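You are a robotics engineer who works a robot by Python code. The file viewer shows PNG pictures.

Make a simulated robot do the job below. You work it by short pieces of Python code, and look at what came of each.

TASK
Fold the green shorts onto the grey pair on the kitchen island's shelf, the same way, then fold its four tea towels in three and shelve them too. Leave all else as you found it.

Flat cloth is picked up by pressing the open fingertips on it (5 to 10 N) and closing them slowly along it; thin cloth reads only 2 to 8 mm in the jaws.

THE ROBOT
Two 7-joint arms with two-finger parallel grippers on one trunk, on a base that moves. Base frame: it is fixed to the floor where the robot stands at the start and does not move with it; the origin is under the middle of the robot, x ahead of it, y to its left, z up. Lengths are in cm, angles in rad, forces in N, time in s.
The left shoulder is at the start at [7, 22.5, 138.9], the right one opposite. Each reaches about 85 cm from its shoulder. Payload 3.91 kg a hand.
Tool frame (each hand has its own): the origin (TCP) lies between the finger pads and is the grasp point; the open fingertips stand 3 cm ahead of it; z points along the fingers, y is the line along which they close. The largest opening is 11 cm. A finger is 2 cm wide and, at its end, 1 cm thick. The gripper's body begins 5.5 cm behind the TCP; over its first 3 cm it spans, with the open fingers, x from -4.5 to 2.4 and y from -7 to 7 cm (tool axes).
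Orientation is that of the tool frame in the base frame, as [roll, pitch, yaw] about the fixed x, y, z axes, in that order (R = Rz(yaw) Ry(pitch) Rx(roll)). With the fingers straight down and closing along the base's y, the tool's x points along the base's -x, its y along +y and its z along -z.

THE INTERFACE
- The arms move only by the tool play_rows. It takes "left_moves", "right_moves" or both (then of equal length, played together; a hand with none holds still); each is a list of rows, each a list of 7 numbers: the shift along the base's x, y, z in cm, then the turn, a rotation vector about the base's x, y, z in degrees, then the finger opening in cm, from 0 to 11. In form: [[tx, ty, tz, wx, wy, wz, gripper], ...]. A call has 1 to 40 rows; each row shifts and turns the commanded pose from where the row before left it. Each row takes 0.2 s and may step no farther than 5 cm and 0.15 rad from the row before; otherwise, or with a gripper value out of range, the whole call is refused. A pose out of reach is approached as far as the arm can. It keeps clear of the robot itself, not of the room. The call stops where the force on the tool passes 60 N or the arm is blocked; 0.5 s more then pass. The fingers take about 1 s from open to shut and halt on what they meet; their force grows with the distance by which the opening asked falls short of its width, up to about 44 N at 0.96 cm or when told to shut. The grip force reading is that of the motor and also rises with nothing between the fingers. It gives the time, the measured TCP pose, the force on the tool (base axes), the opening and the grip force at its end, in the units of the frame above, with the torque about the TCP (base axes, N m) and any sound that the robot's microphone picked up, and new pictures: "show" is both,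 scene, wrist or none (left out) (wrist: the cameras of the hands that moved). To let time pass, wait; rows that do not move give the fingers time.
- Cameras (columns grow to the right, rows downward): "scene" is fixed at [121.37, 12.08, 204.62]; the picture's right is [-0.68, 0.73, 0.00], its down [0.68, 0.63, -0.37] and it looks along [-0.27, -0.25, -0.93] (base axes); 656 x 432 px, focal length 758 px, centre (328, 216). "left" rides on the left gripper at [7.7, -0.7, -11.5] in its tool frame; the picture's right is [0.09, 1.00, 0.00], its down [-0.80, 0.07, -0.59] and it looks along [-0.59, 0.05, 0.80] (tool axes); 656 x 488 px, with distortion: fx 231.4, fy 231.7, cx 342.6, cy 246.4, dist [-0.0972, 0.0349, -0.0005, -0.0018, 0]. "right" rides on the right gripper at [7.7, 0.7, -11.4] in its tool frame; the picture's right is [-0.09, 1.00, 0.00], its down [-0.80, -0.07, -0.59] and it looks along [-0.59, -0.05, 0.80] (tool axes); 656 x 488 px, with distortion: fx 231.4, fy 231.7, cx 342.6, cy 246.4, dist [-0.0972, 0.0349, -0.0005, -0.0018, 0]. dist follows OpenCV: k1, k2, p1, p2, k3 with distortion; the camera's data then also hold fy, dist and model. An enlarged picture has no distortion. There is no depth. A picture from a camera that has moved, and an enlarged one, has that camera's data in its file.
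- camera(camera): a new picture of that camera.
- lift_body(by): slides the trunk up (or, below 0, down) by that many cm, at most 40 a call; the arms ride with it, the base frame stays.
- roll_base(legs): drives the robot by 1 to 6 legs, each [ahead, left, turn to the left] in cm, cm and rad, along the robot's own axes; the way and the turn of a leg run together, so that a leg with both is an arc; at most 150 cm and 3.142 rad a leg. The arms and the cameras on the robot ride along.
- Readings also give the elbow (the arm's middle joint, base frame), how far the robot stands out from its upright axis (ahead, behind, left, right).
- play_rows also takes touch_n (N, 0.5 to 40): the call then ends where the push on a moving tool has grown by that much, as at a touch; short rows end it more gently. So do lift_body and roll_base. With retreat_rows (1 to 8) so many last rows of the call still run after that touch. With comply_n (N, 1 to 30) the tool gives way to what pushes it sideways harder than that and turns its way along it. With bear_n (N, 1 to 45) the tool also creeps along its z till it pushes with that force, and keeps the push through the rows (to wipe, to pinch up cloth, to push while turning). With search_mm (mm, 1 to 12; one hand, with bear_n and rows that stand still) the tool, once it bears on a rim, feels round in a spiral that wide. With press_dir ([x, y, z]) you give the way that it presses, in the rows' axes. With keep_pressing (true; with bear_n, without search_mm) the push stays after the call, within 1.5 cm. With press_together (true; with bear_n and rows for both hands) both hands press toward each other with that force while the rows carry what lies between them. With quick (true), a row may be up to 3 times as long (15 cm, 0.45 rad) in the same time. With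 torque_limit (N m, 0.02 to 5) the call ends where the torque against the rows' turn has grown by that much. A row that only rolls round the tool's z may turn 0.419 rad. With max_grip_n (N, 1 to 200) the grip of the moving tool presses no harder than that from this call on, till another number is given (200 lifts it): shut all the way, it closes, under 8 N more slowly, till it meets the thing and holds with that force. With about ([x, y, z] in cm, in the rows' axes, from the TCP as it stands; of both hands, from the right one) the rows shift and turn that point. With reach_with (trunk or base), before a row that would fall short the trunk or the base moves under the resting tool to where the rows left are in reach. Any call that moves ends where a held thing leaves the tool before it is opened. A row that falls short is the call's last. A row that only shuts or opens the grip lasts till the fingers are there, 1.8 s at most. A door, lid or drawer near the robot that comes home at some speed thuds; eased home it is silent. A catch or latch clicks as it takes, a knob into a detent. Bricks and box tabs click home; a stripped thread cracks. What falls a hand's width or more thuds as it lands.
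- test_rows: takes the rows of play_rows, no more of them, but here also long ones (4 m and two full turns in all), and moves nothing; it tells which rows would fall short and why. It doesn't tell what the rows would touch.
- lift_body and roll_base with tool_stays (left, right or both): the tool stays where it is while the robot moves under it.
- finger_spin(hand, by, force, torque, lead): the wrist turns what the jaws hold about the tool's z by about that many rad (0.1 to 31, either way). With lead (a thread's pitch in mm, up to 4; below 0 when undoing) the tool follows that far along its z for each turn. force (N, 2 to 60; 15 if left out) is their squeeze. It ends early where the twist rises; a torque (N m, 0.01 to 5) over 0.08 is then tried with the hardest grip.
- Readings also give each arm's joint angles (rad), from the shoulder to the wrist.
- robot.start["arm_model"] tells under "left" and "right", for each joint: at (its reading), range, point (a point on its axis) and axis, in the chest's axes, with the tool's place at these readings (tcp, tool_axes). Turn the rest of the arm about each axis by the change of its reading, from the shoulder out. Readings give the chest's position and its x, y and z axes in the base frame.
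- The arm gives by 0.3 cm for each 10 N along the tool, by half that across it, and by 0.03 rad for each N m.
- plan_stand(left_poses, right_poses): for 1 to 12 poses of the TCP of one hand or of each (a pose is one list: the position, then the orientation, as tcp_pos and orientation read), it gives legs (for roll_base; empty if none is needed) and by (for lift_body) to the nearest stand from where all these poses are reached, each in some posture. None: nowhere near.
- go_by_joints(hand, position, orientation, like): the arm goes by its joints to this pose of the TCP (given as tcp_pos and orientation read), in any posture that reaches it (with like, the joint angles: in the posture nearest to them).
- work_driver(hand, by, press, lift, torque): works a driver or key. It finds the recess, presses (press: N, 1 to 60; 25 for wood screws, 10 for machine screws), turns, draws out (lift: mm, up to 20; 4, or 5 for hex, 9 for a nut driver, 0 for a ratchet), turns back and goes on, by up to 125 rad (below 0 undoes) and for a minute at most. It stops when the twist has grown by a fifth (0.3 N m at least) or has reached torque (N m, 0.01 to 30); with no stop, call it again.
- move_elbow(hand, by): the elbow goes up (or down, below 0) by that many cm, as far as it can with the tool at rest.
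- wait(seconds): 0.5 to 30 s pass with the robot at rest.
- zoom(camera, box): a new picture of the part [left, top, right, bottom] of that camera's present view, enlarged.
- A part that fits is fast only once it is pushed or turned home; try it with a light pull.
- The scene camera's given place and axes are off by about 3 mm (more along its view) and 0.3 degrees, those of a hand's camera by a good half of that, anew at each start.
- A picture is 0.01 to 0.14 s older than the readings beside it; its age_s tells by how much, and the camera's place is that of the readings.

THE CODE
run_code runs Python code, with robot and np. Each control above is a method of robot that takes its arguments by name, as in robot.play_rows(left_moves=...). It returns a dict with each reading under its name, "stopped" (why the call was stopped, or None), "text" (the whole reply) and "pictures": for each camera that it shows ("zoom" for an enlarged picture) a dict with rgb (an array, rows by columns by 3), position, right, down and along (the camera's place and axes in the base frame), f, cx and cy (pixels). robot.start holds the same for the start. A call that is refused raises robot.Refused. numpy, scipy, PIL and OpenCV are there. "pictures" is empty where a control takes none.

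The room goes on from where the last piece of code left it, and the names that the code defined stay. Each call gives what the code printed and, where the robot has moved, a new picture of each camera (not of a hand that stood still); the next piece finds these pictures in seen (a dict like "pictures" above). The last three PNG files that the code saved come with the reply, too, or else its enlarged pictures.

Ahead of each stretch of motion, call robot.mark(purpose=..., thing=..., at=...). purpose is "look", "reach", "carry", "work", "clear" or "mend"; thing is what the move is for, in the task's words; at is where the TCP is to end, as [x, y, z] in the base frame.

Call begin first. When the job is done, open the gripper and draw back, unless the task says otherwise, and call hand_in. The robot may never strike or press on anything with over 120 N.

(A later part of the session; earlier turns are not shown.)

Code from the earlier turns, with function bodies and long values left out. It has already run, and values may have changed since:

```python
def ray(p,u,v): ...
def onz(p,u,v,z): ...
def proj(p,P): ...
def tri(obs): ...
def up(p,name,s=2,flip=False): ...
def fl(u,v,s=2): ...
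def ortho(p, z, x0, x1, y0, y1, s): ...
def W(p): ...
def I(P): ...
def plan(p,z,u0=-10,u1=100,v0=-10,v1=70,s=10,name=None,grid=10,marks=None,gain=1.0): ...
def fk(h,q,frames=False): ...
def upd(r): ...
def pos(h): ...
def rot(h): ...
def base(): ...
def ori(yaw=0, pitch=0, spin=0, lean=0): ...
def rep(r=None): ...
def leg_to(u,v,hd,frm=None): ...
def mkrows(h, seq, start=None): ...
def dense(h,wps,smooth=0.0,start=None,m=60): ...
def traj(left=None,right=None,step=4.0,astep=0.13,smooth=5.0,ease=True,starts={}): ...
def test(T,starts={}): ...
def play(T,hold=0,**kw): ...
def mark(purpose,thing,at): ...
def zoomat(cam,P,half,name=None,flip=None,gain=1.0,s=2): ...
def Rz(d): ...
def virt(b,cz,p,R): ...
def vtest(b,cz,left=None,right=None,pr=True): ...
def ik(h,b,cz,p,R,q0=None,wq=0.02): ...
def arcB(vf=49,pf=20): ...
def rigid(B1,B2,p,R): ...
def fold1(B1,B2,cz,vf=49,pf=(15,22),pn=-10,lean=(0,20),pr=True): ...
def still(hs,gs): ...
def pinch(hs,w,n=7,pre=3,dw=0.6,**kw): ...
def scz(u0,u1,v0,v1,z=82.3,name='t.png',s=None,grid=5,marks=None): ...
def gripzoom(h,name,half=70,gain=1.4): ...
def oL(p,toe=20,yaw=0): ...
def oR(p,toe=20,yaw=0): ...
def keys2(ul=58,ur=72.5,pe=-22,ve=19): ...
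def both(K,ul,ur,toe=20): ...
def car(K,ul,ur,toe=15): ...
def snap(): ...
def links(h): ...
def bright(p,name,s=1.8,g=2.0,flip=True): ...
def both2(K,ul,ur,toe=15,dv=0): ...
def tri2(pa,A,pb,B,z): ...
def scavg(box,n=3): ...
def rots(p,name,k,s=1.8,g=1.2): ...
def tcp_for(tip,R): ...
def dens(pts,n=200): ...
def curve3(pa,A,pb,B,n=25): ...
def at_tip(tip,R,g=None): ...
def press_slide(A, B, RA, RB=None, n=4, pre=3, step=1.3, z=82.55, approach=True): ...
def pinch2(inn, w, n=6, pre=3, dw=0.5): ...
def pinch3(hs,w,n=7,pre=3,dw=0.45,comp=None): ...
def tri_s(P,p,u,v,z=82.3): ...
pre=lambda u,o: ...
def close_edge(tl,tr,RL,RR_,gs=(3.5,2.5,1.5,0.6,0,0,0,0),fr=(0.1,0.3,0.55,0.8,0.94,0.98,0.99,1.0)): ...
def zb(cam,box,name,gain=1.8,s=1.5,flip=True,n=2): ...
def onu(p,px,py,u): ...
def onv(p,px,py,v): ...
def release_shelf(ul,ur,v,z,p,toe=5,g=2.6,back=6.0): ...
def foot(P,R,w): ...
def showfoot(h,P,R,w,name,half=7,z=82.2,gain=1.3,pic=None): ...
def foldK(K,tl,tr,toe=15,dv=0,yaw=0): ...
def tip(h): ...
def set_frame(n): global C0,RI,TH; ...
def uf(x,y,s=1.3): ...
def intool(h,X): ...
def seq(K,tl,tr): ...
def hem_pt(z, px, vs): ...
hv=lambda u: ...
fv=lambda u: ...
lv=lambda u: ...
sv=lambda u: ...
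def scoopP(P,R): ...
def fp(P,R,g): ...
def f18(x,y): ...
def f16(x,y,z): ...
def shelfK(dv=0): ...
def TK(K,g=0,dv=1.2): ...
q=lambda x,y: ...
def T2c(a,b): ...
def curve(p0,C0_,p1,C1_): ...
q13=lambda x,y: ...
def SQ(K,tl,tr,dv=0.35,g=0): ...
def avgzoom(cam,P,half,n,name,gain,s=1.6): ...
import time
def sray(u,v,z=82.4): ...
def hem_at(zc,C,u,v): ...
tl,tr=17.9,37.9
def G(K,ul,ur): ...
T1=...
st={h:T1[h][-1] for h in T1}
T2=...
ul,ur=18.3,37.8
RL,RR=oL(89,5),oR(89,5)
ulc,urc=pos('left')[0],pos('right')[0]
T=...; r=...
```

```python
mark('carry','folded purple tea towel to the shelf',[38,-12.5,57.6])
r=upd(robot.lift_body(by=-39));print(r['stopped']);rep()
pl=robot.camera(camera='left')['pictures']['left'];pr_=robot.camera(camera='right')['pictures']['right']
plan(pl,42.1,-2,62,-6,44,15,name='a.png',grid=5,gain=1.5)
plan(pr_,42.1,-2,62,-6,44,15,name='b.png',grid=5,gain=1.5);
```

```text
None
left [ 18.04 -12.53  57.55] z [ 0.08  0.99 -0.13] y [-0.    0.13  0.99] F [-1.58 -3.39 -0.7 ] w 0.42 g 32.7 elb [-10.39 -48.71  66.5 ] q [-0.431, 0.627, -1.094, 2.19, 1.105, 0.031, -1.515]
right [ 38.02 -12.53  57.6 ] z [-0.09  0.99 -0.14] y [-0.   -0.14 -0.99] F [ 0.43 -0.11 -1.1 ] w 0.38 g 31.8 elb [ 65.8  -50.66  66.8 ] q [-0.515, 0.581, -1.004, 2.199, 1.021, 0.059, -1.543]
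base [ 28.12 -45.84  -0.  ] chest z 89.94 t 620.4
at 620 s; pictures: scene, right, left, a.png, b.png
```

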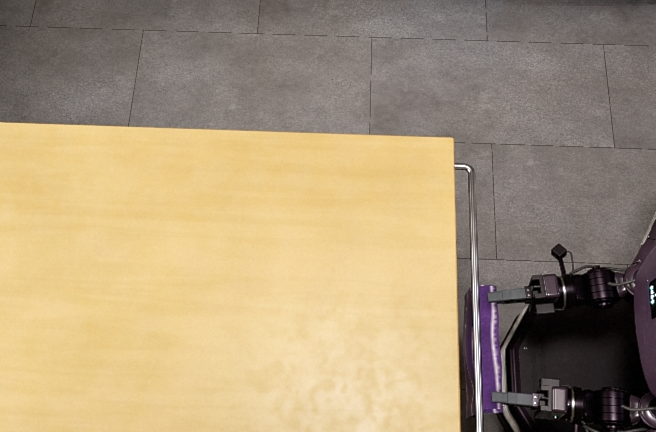

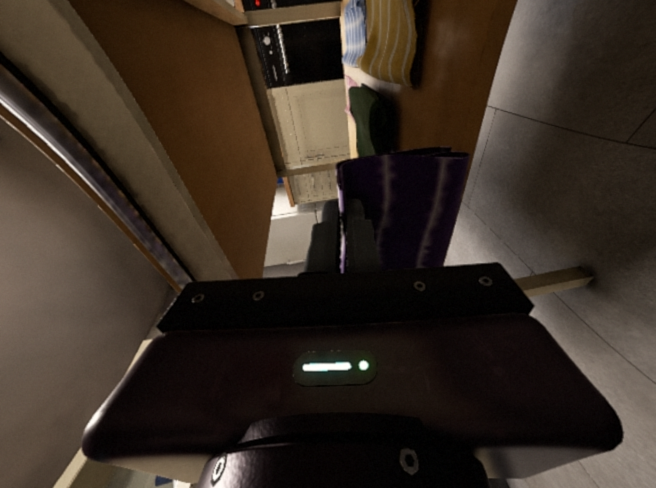

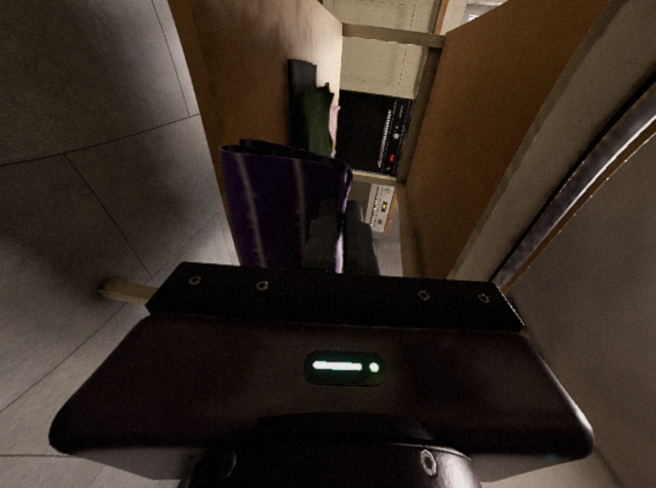

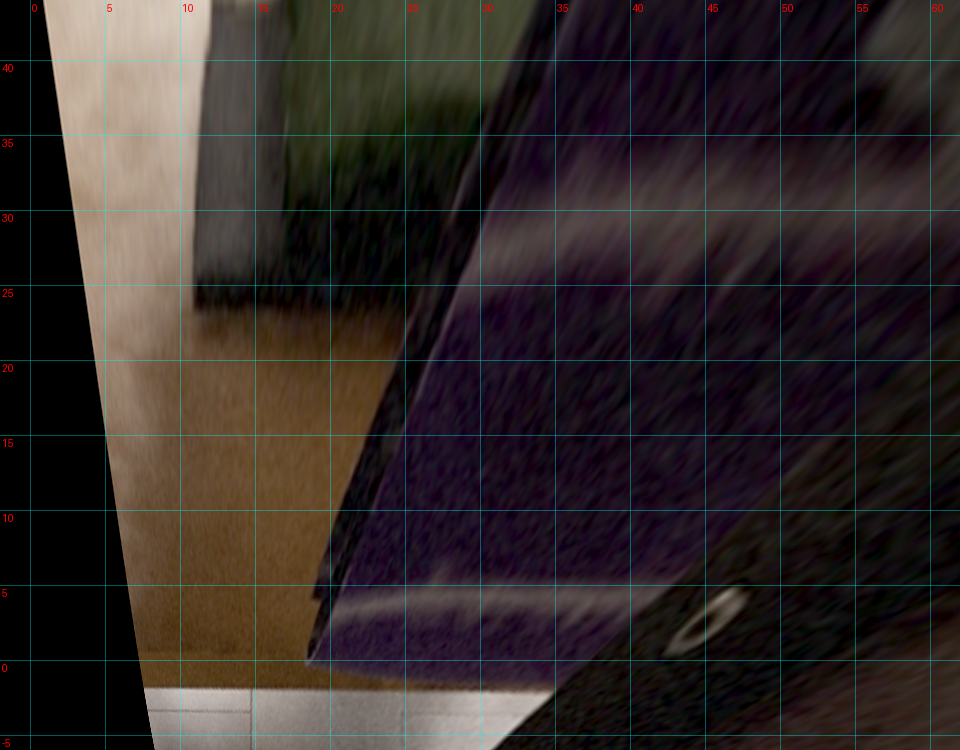

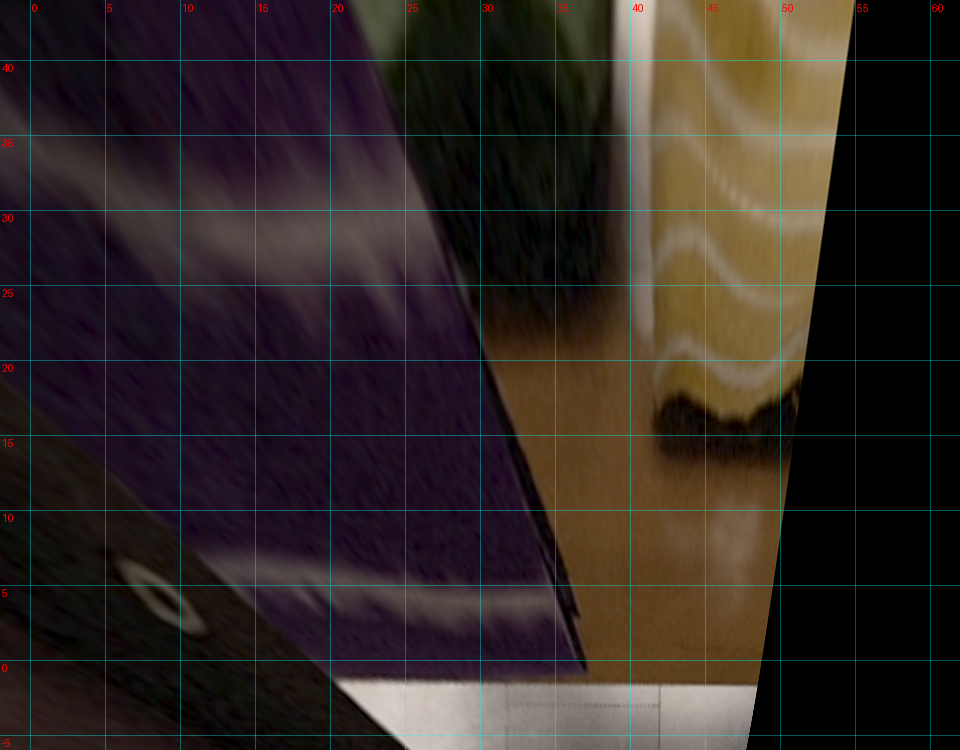

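```python
tl,tr=tip('left')[0]-0.4,tip('right')[0]-0.4
K=[(5,57,77,3),(18,54.6,69,2),(18,52.7,68,2),(14.6,50.3,68,2),(10.4,46.8,70,3),(6.8,43.7,74,4)]
S=dict(left=[at_tip([tl,v,z],oL(p,t),0) for v,z,p,t in K],right=[at_tip([tr,v,z],oR(p,5),0) for v,z,p,t in K])
T=traj(**S,step=3,smooth=2);r=test(T)
print(min((p+R@np.array([10.4,-0.7,-13.5]))[0] for p,R,g in T['left'] if (p+R@np.array([7.7,-0.7,-11.5]))[1]>-2))
if 'every' in r['text']:
    mark('carry','folded purple tea towel onto the shelf',T['right'][-1][0])
    play(T);rep()
    zl=zb('left',[250,90,470,270],'a.png',gain=2.0,s=1.3,flip=True,n=2)
    zr=zb('right',[210,90,430,270],'b.png',gain=2.0,s=1.3,flip=True,n=2)
```

```text
TEST every row is in reach
6.755739672624852
left [17.69  3.94 44.48] z [ 0.08  0.96 -0.28] y [-0.    0.28  0.96] F [-3.02 -3.07  0.3 ] w 0.42 g 32.7 elb [ -4.3  -39.58  61.6 ] q [-0.068, 0.389, -0.866, 1.587, 0.714, -0.176, -1.171]
right [37.63  3.92 44.42] z [-0.09  0.96 -0.28] y [ 0.   -0.28 -0.96] F [-1.12 -0.23  0.2 ] w 0.37 g 31.1 elb [ 59.19 -40.54  61.2 ] q [-0.11, 0.333, -0.801, 1.583, 0.665, -0.14, -1.23]
base [ 28.12 -45.84  -0.  ] chest z 89.93 t 624.6
at 625 s; pictures: scene, right, left, a.png, b.png
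```

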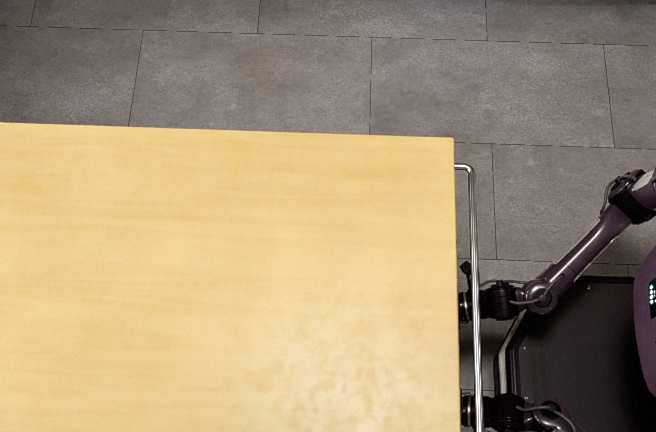

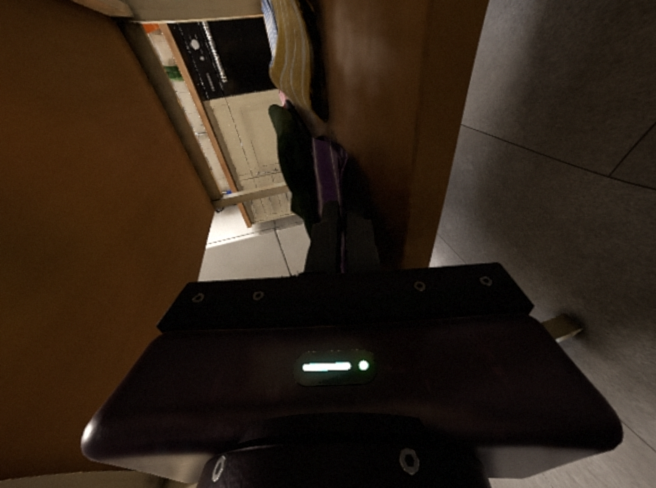

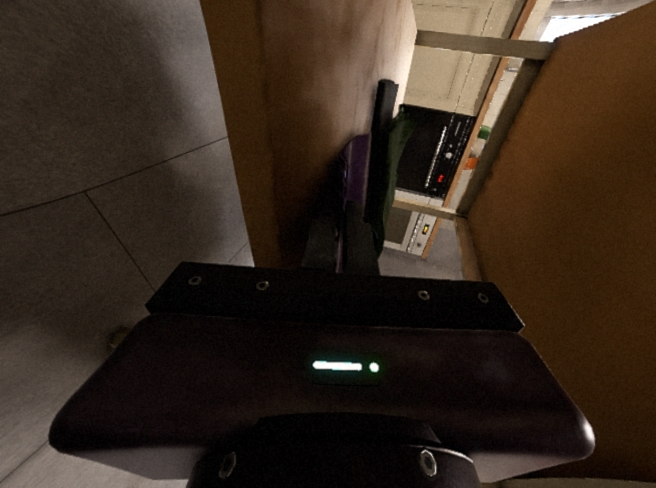

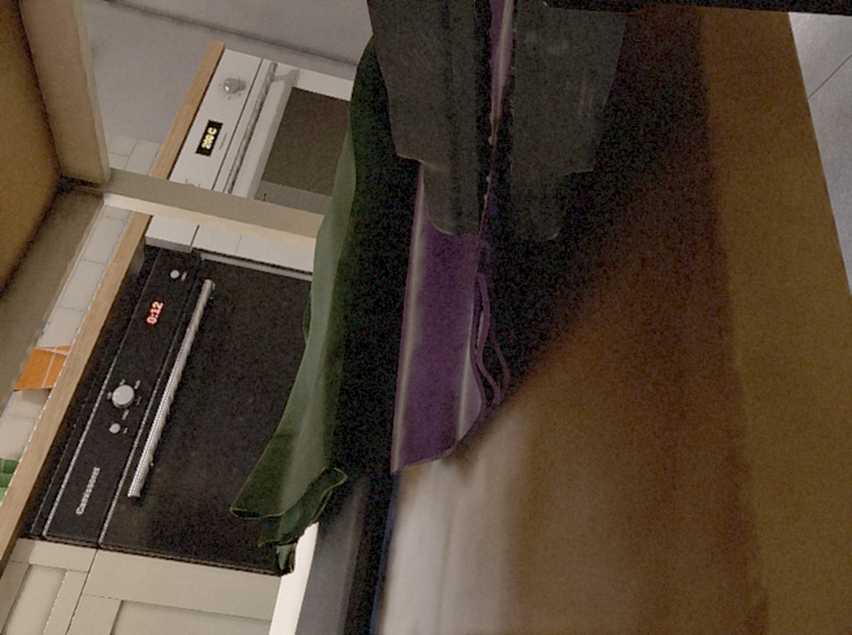

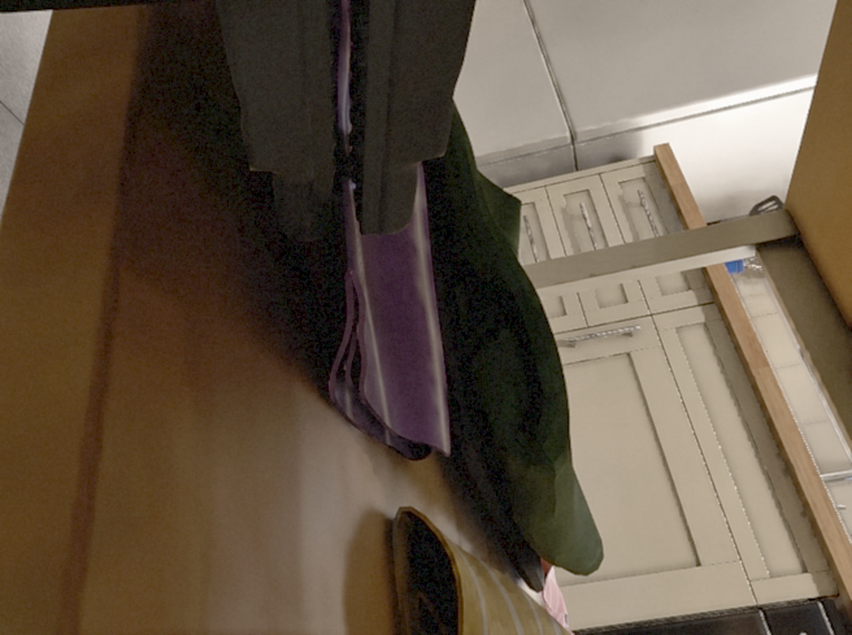

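```python
ulc,urc=pos('left')[0],pos('right')[0]
T1=release_shelf(ulc,urc,3.93,44.45,74,toe=4.5)
st={h:T1[h][-1] for h in T1}
T2=traj(**both([(-6,49.5,70,3),(-9,59,60,3)],ulc,urc,5),step=3.5,smooth=3,starts=st)
T={h:T1[h]+T2[h] for h in T1};r=test(T)
if 'every' in r['text']:
    mark('clear','folded purple tea towel',T['right'][-1][0])
    play(T);rep()
    pl=robot.camera(camera='left')['pictures']['left'];pr_=robot.camera(camera='right')['pictures']['right']
    plan(pl,42.6,-2,62,-4,60,15,name='a.png',grid=5,gain=1.7)
    plan(pr_,42.6,-2,62,-4,60,15,name='b.png',grid=5,gain=1.7);
```

```text
TEST every row is in reach
left [17.73 -8.95 59.07] z [ 0.09  0.86 -0.5 ] y [0.   0.5  0.87] F [-2.81 -2.99  0.2 ] w 2.92 g 0.0 elb [-12.54 -37.53  66.  ] q [0.044, 0.717, -1.349, 2.377, 1.346, -0.726, -1.592]
right [37.67 -9.01 59.04] z [-0.09  0.86 -0.49] y [-0.   -0.5  -0.87] F [-0.73  0.23 -1.4 ] w 2.98 g 0.0 elb [ 67.9  -35.88  65.3 ] q [0.105, 0.675, -1.422, 2.354, 1.431, -0.731, -1.63]
base [ 28.13 -45.85  -0.  ] chest z 89.8 t 629.3
at 629 s; pictures: scene, right, left, a.png, b.png
```

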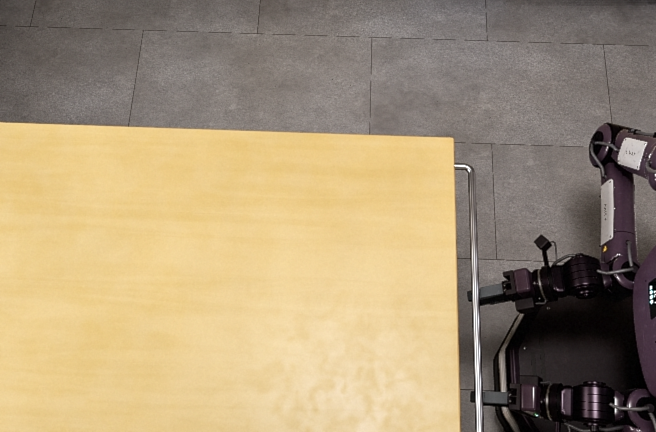

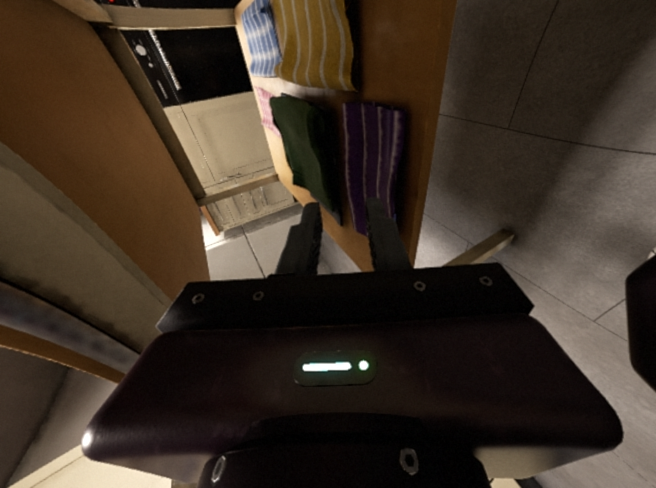

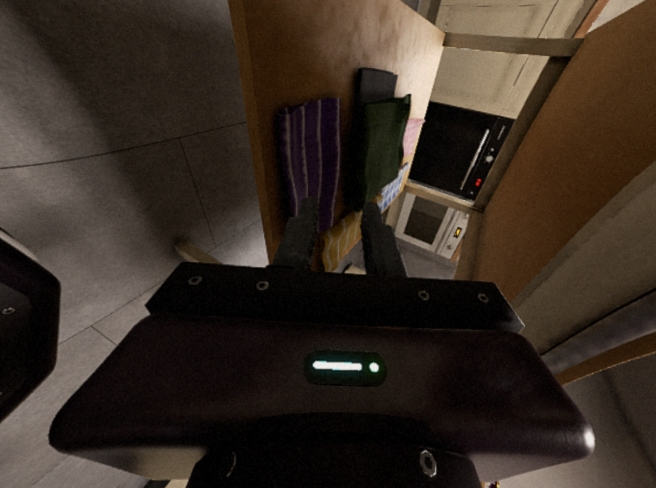

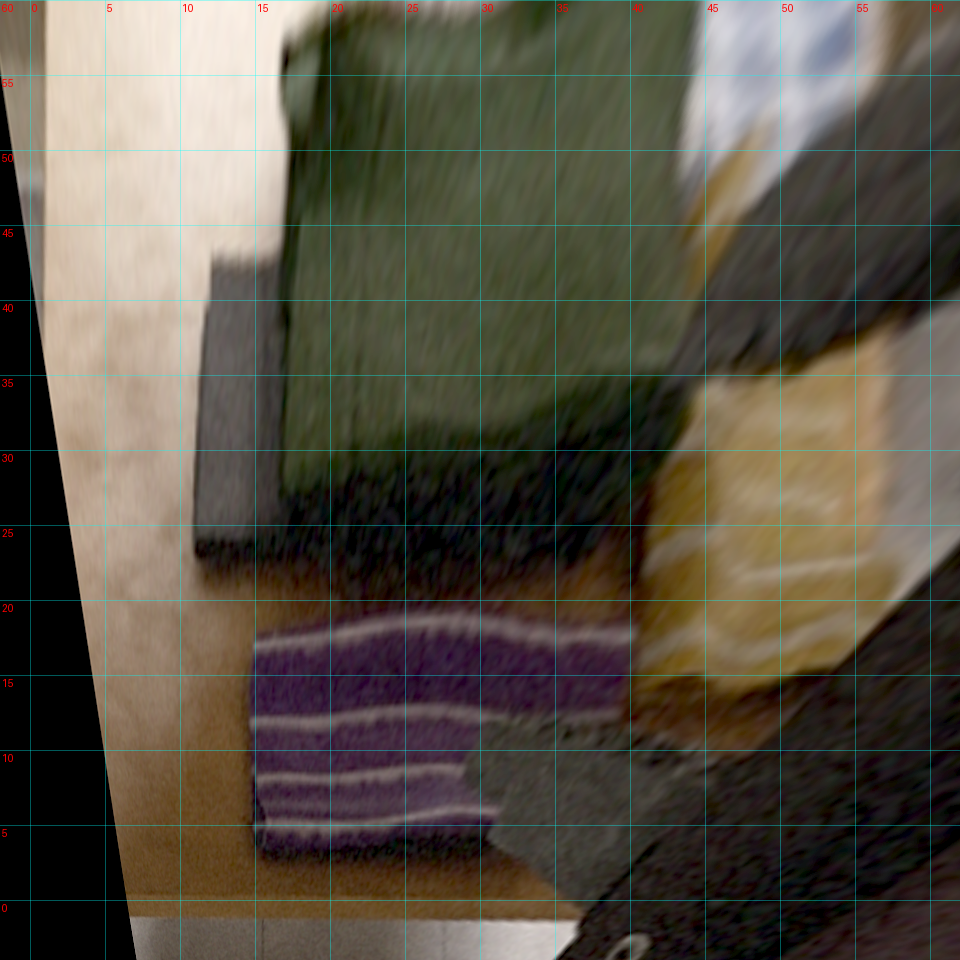

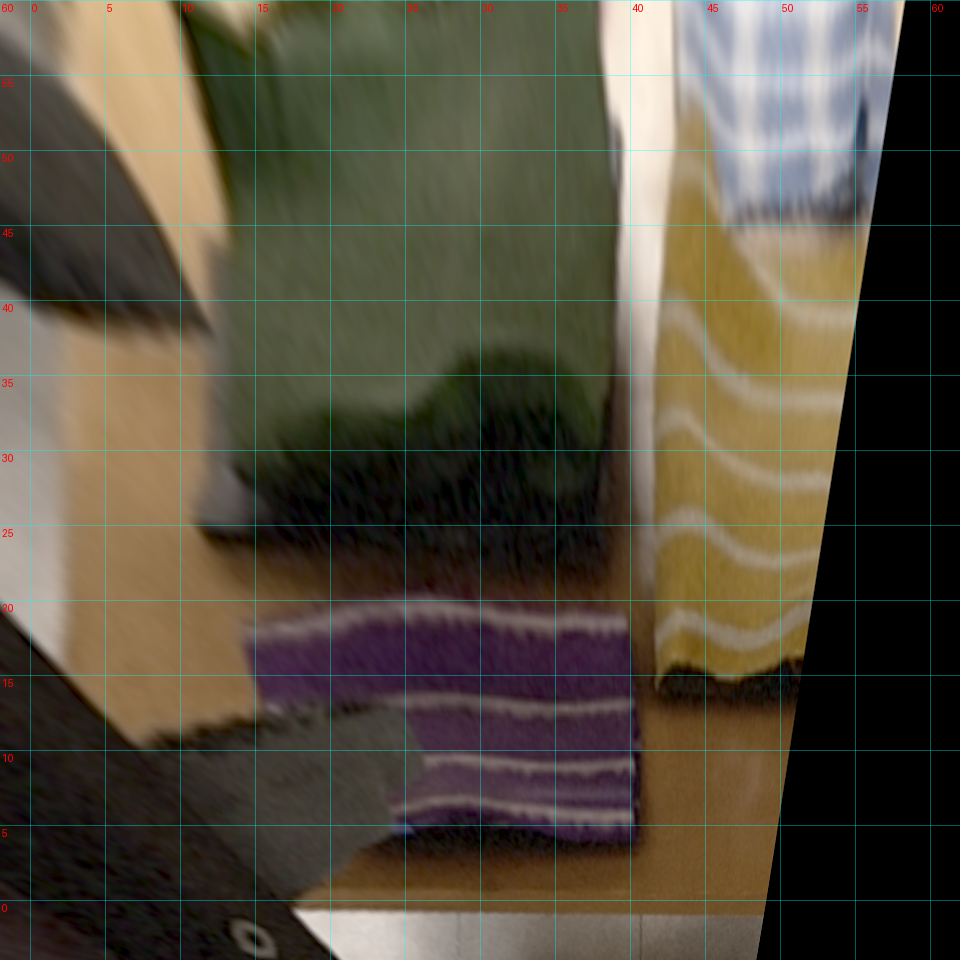

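```python
zb('left',[260,55,450,235],'a.png',gain=1.9,s=1.6,flip=False,n=4)
zb('right',[230,0,430,240],'b.png',gain=1.9,s=1.6,flip=False,n=4)
from PIL import Image
a=Image.open('a.png').rotate(90,expand=True);a.save('a.png');b=Image.open('b.png').rotate(-90,expand=True);b.save('b.png')
rep()
```

```text
left [17.73 -8.95 59.07] z [ 0.09  0.86 -0.5 ] y [0.   0.5  0.87] F [-2.81 -2.99  0.2 ] w 2.92 g 0.0 elb [-12.54 -37.53  66.  ] q [0.044, 0.717, -1.349, 2.377, 1.346, -0.726, -1.592]
right [37.67 -9.01 59.04] z [-0.09  0.86 -0.49] y [-0.   -0.5  -0.87] F [-0.73  0.23 -1.4 ] w 2.98 g 0.0 elb [ 67.9  -35.88  65.3 ] q [0.105, 0.675, -1.422, 2.354, 1.431, -0.731, -1.63]
base [ 28.13 -45.85  -0.  ] chest z 89.8 t 629.3
at 629 s; pictures: a.png, b.png
```

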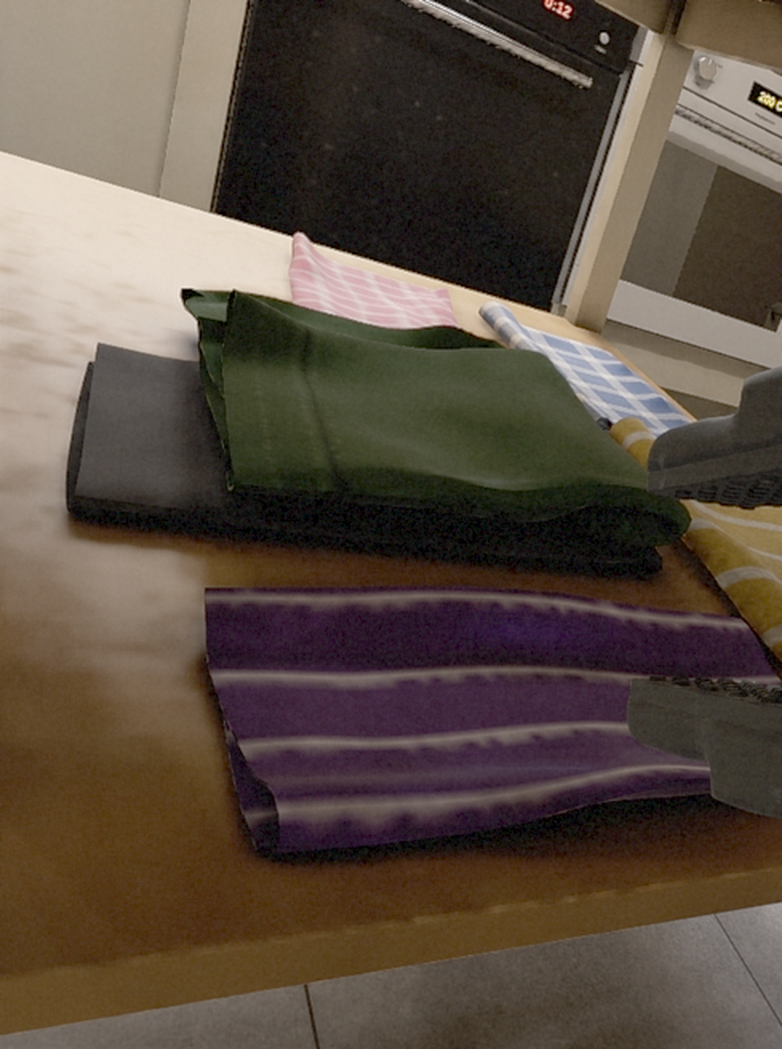

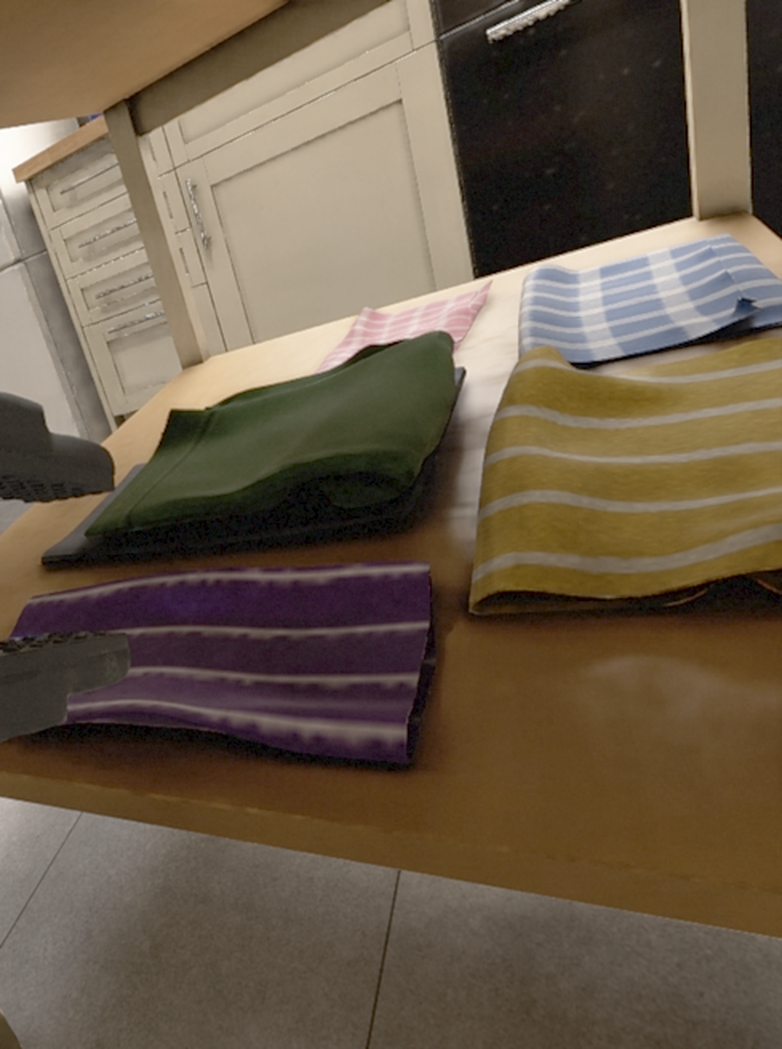

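Request:
hand_in()

```text
Handed in.
```

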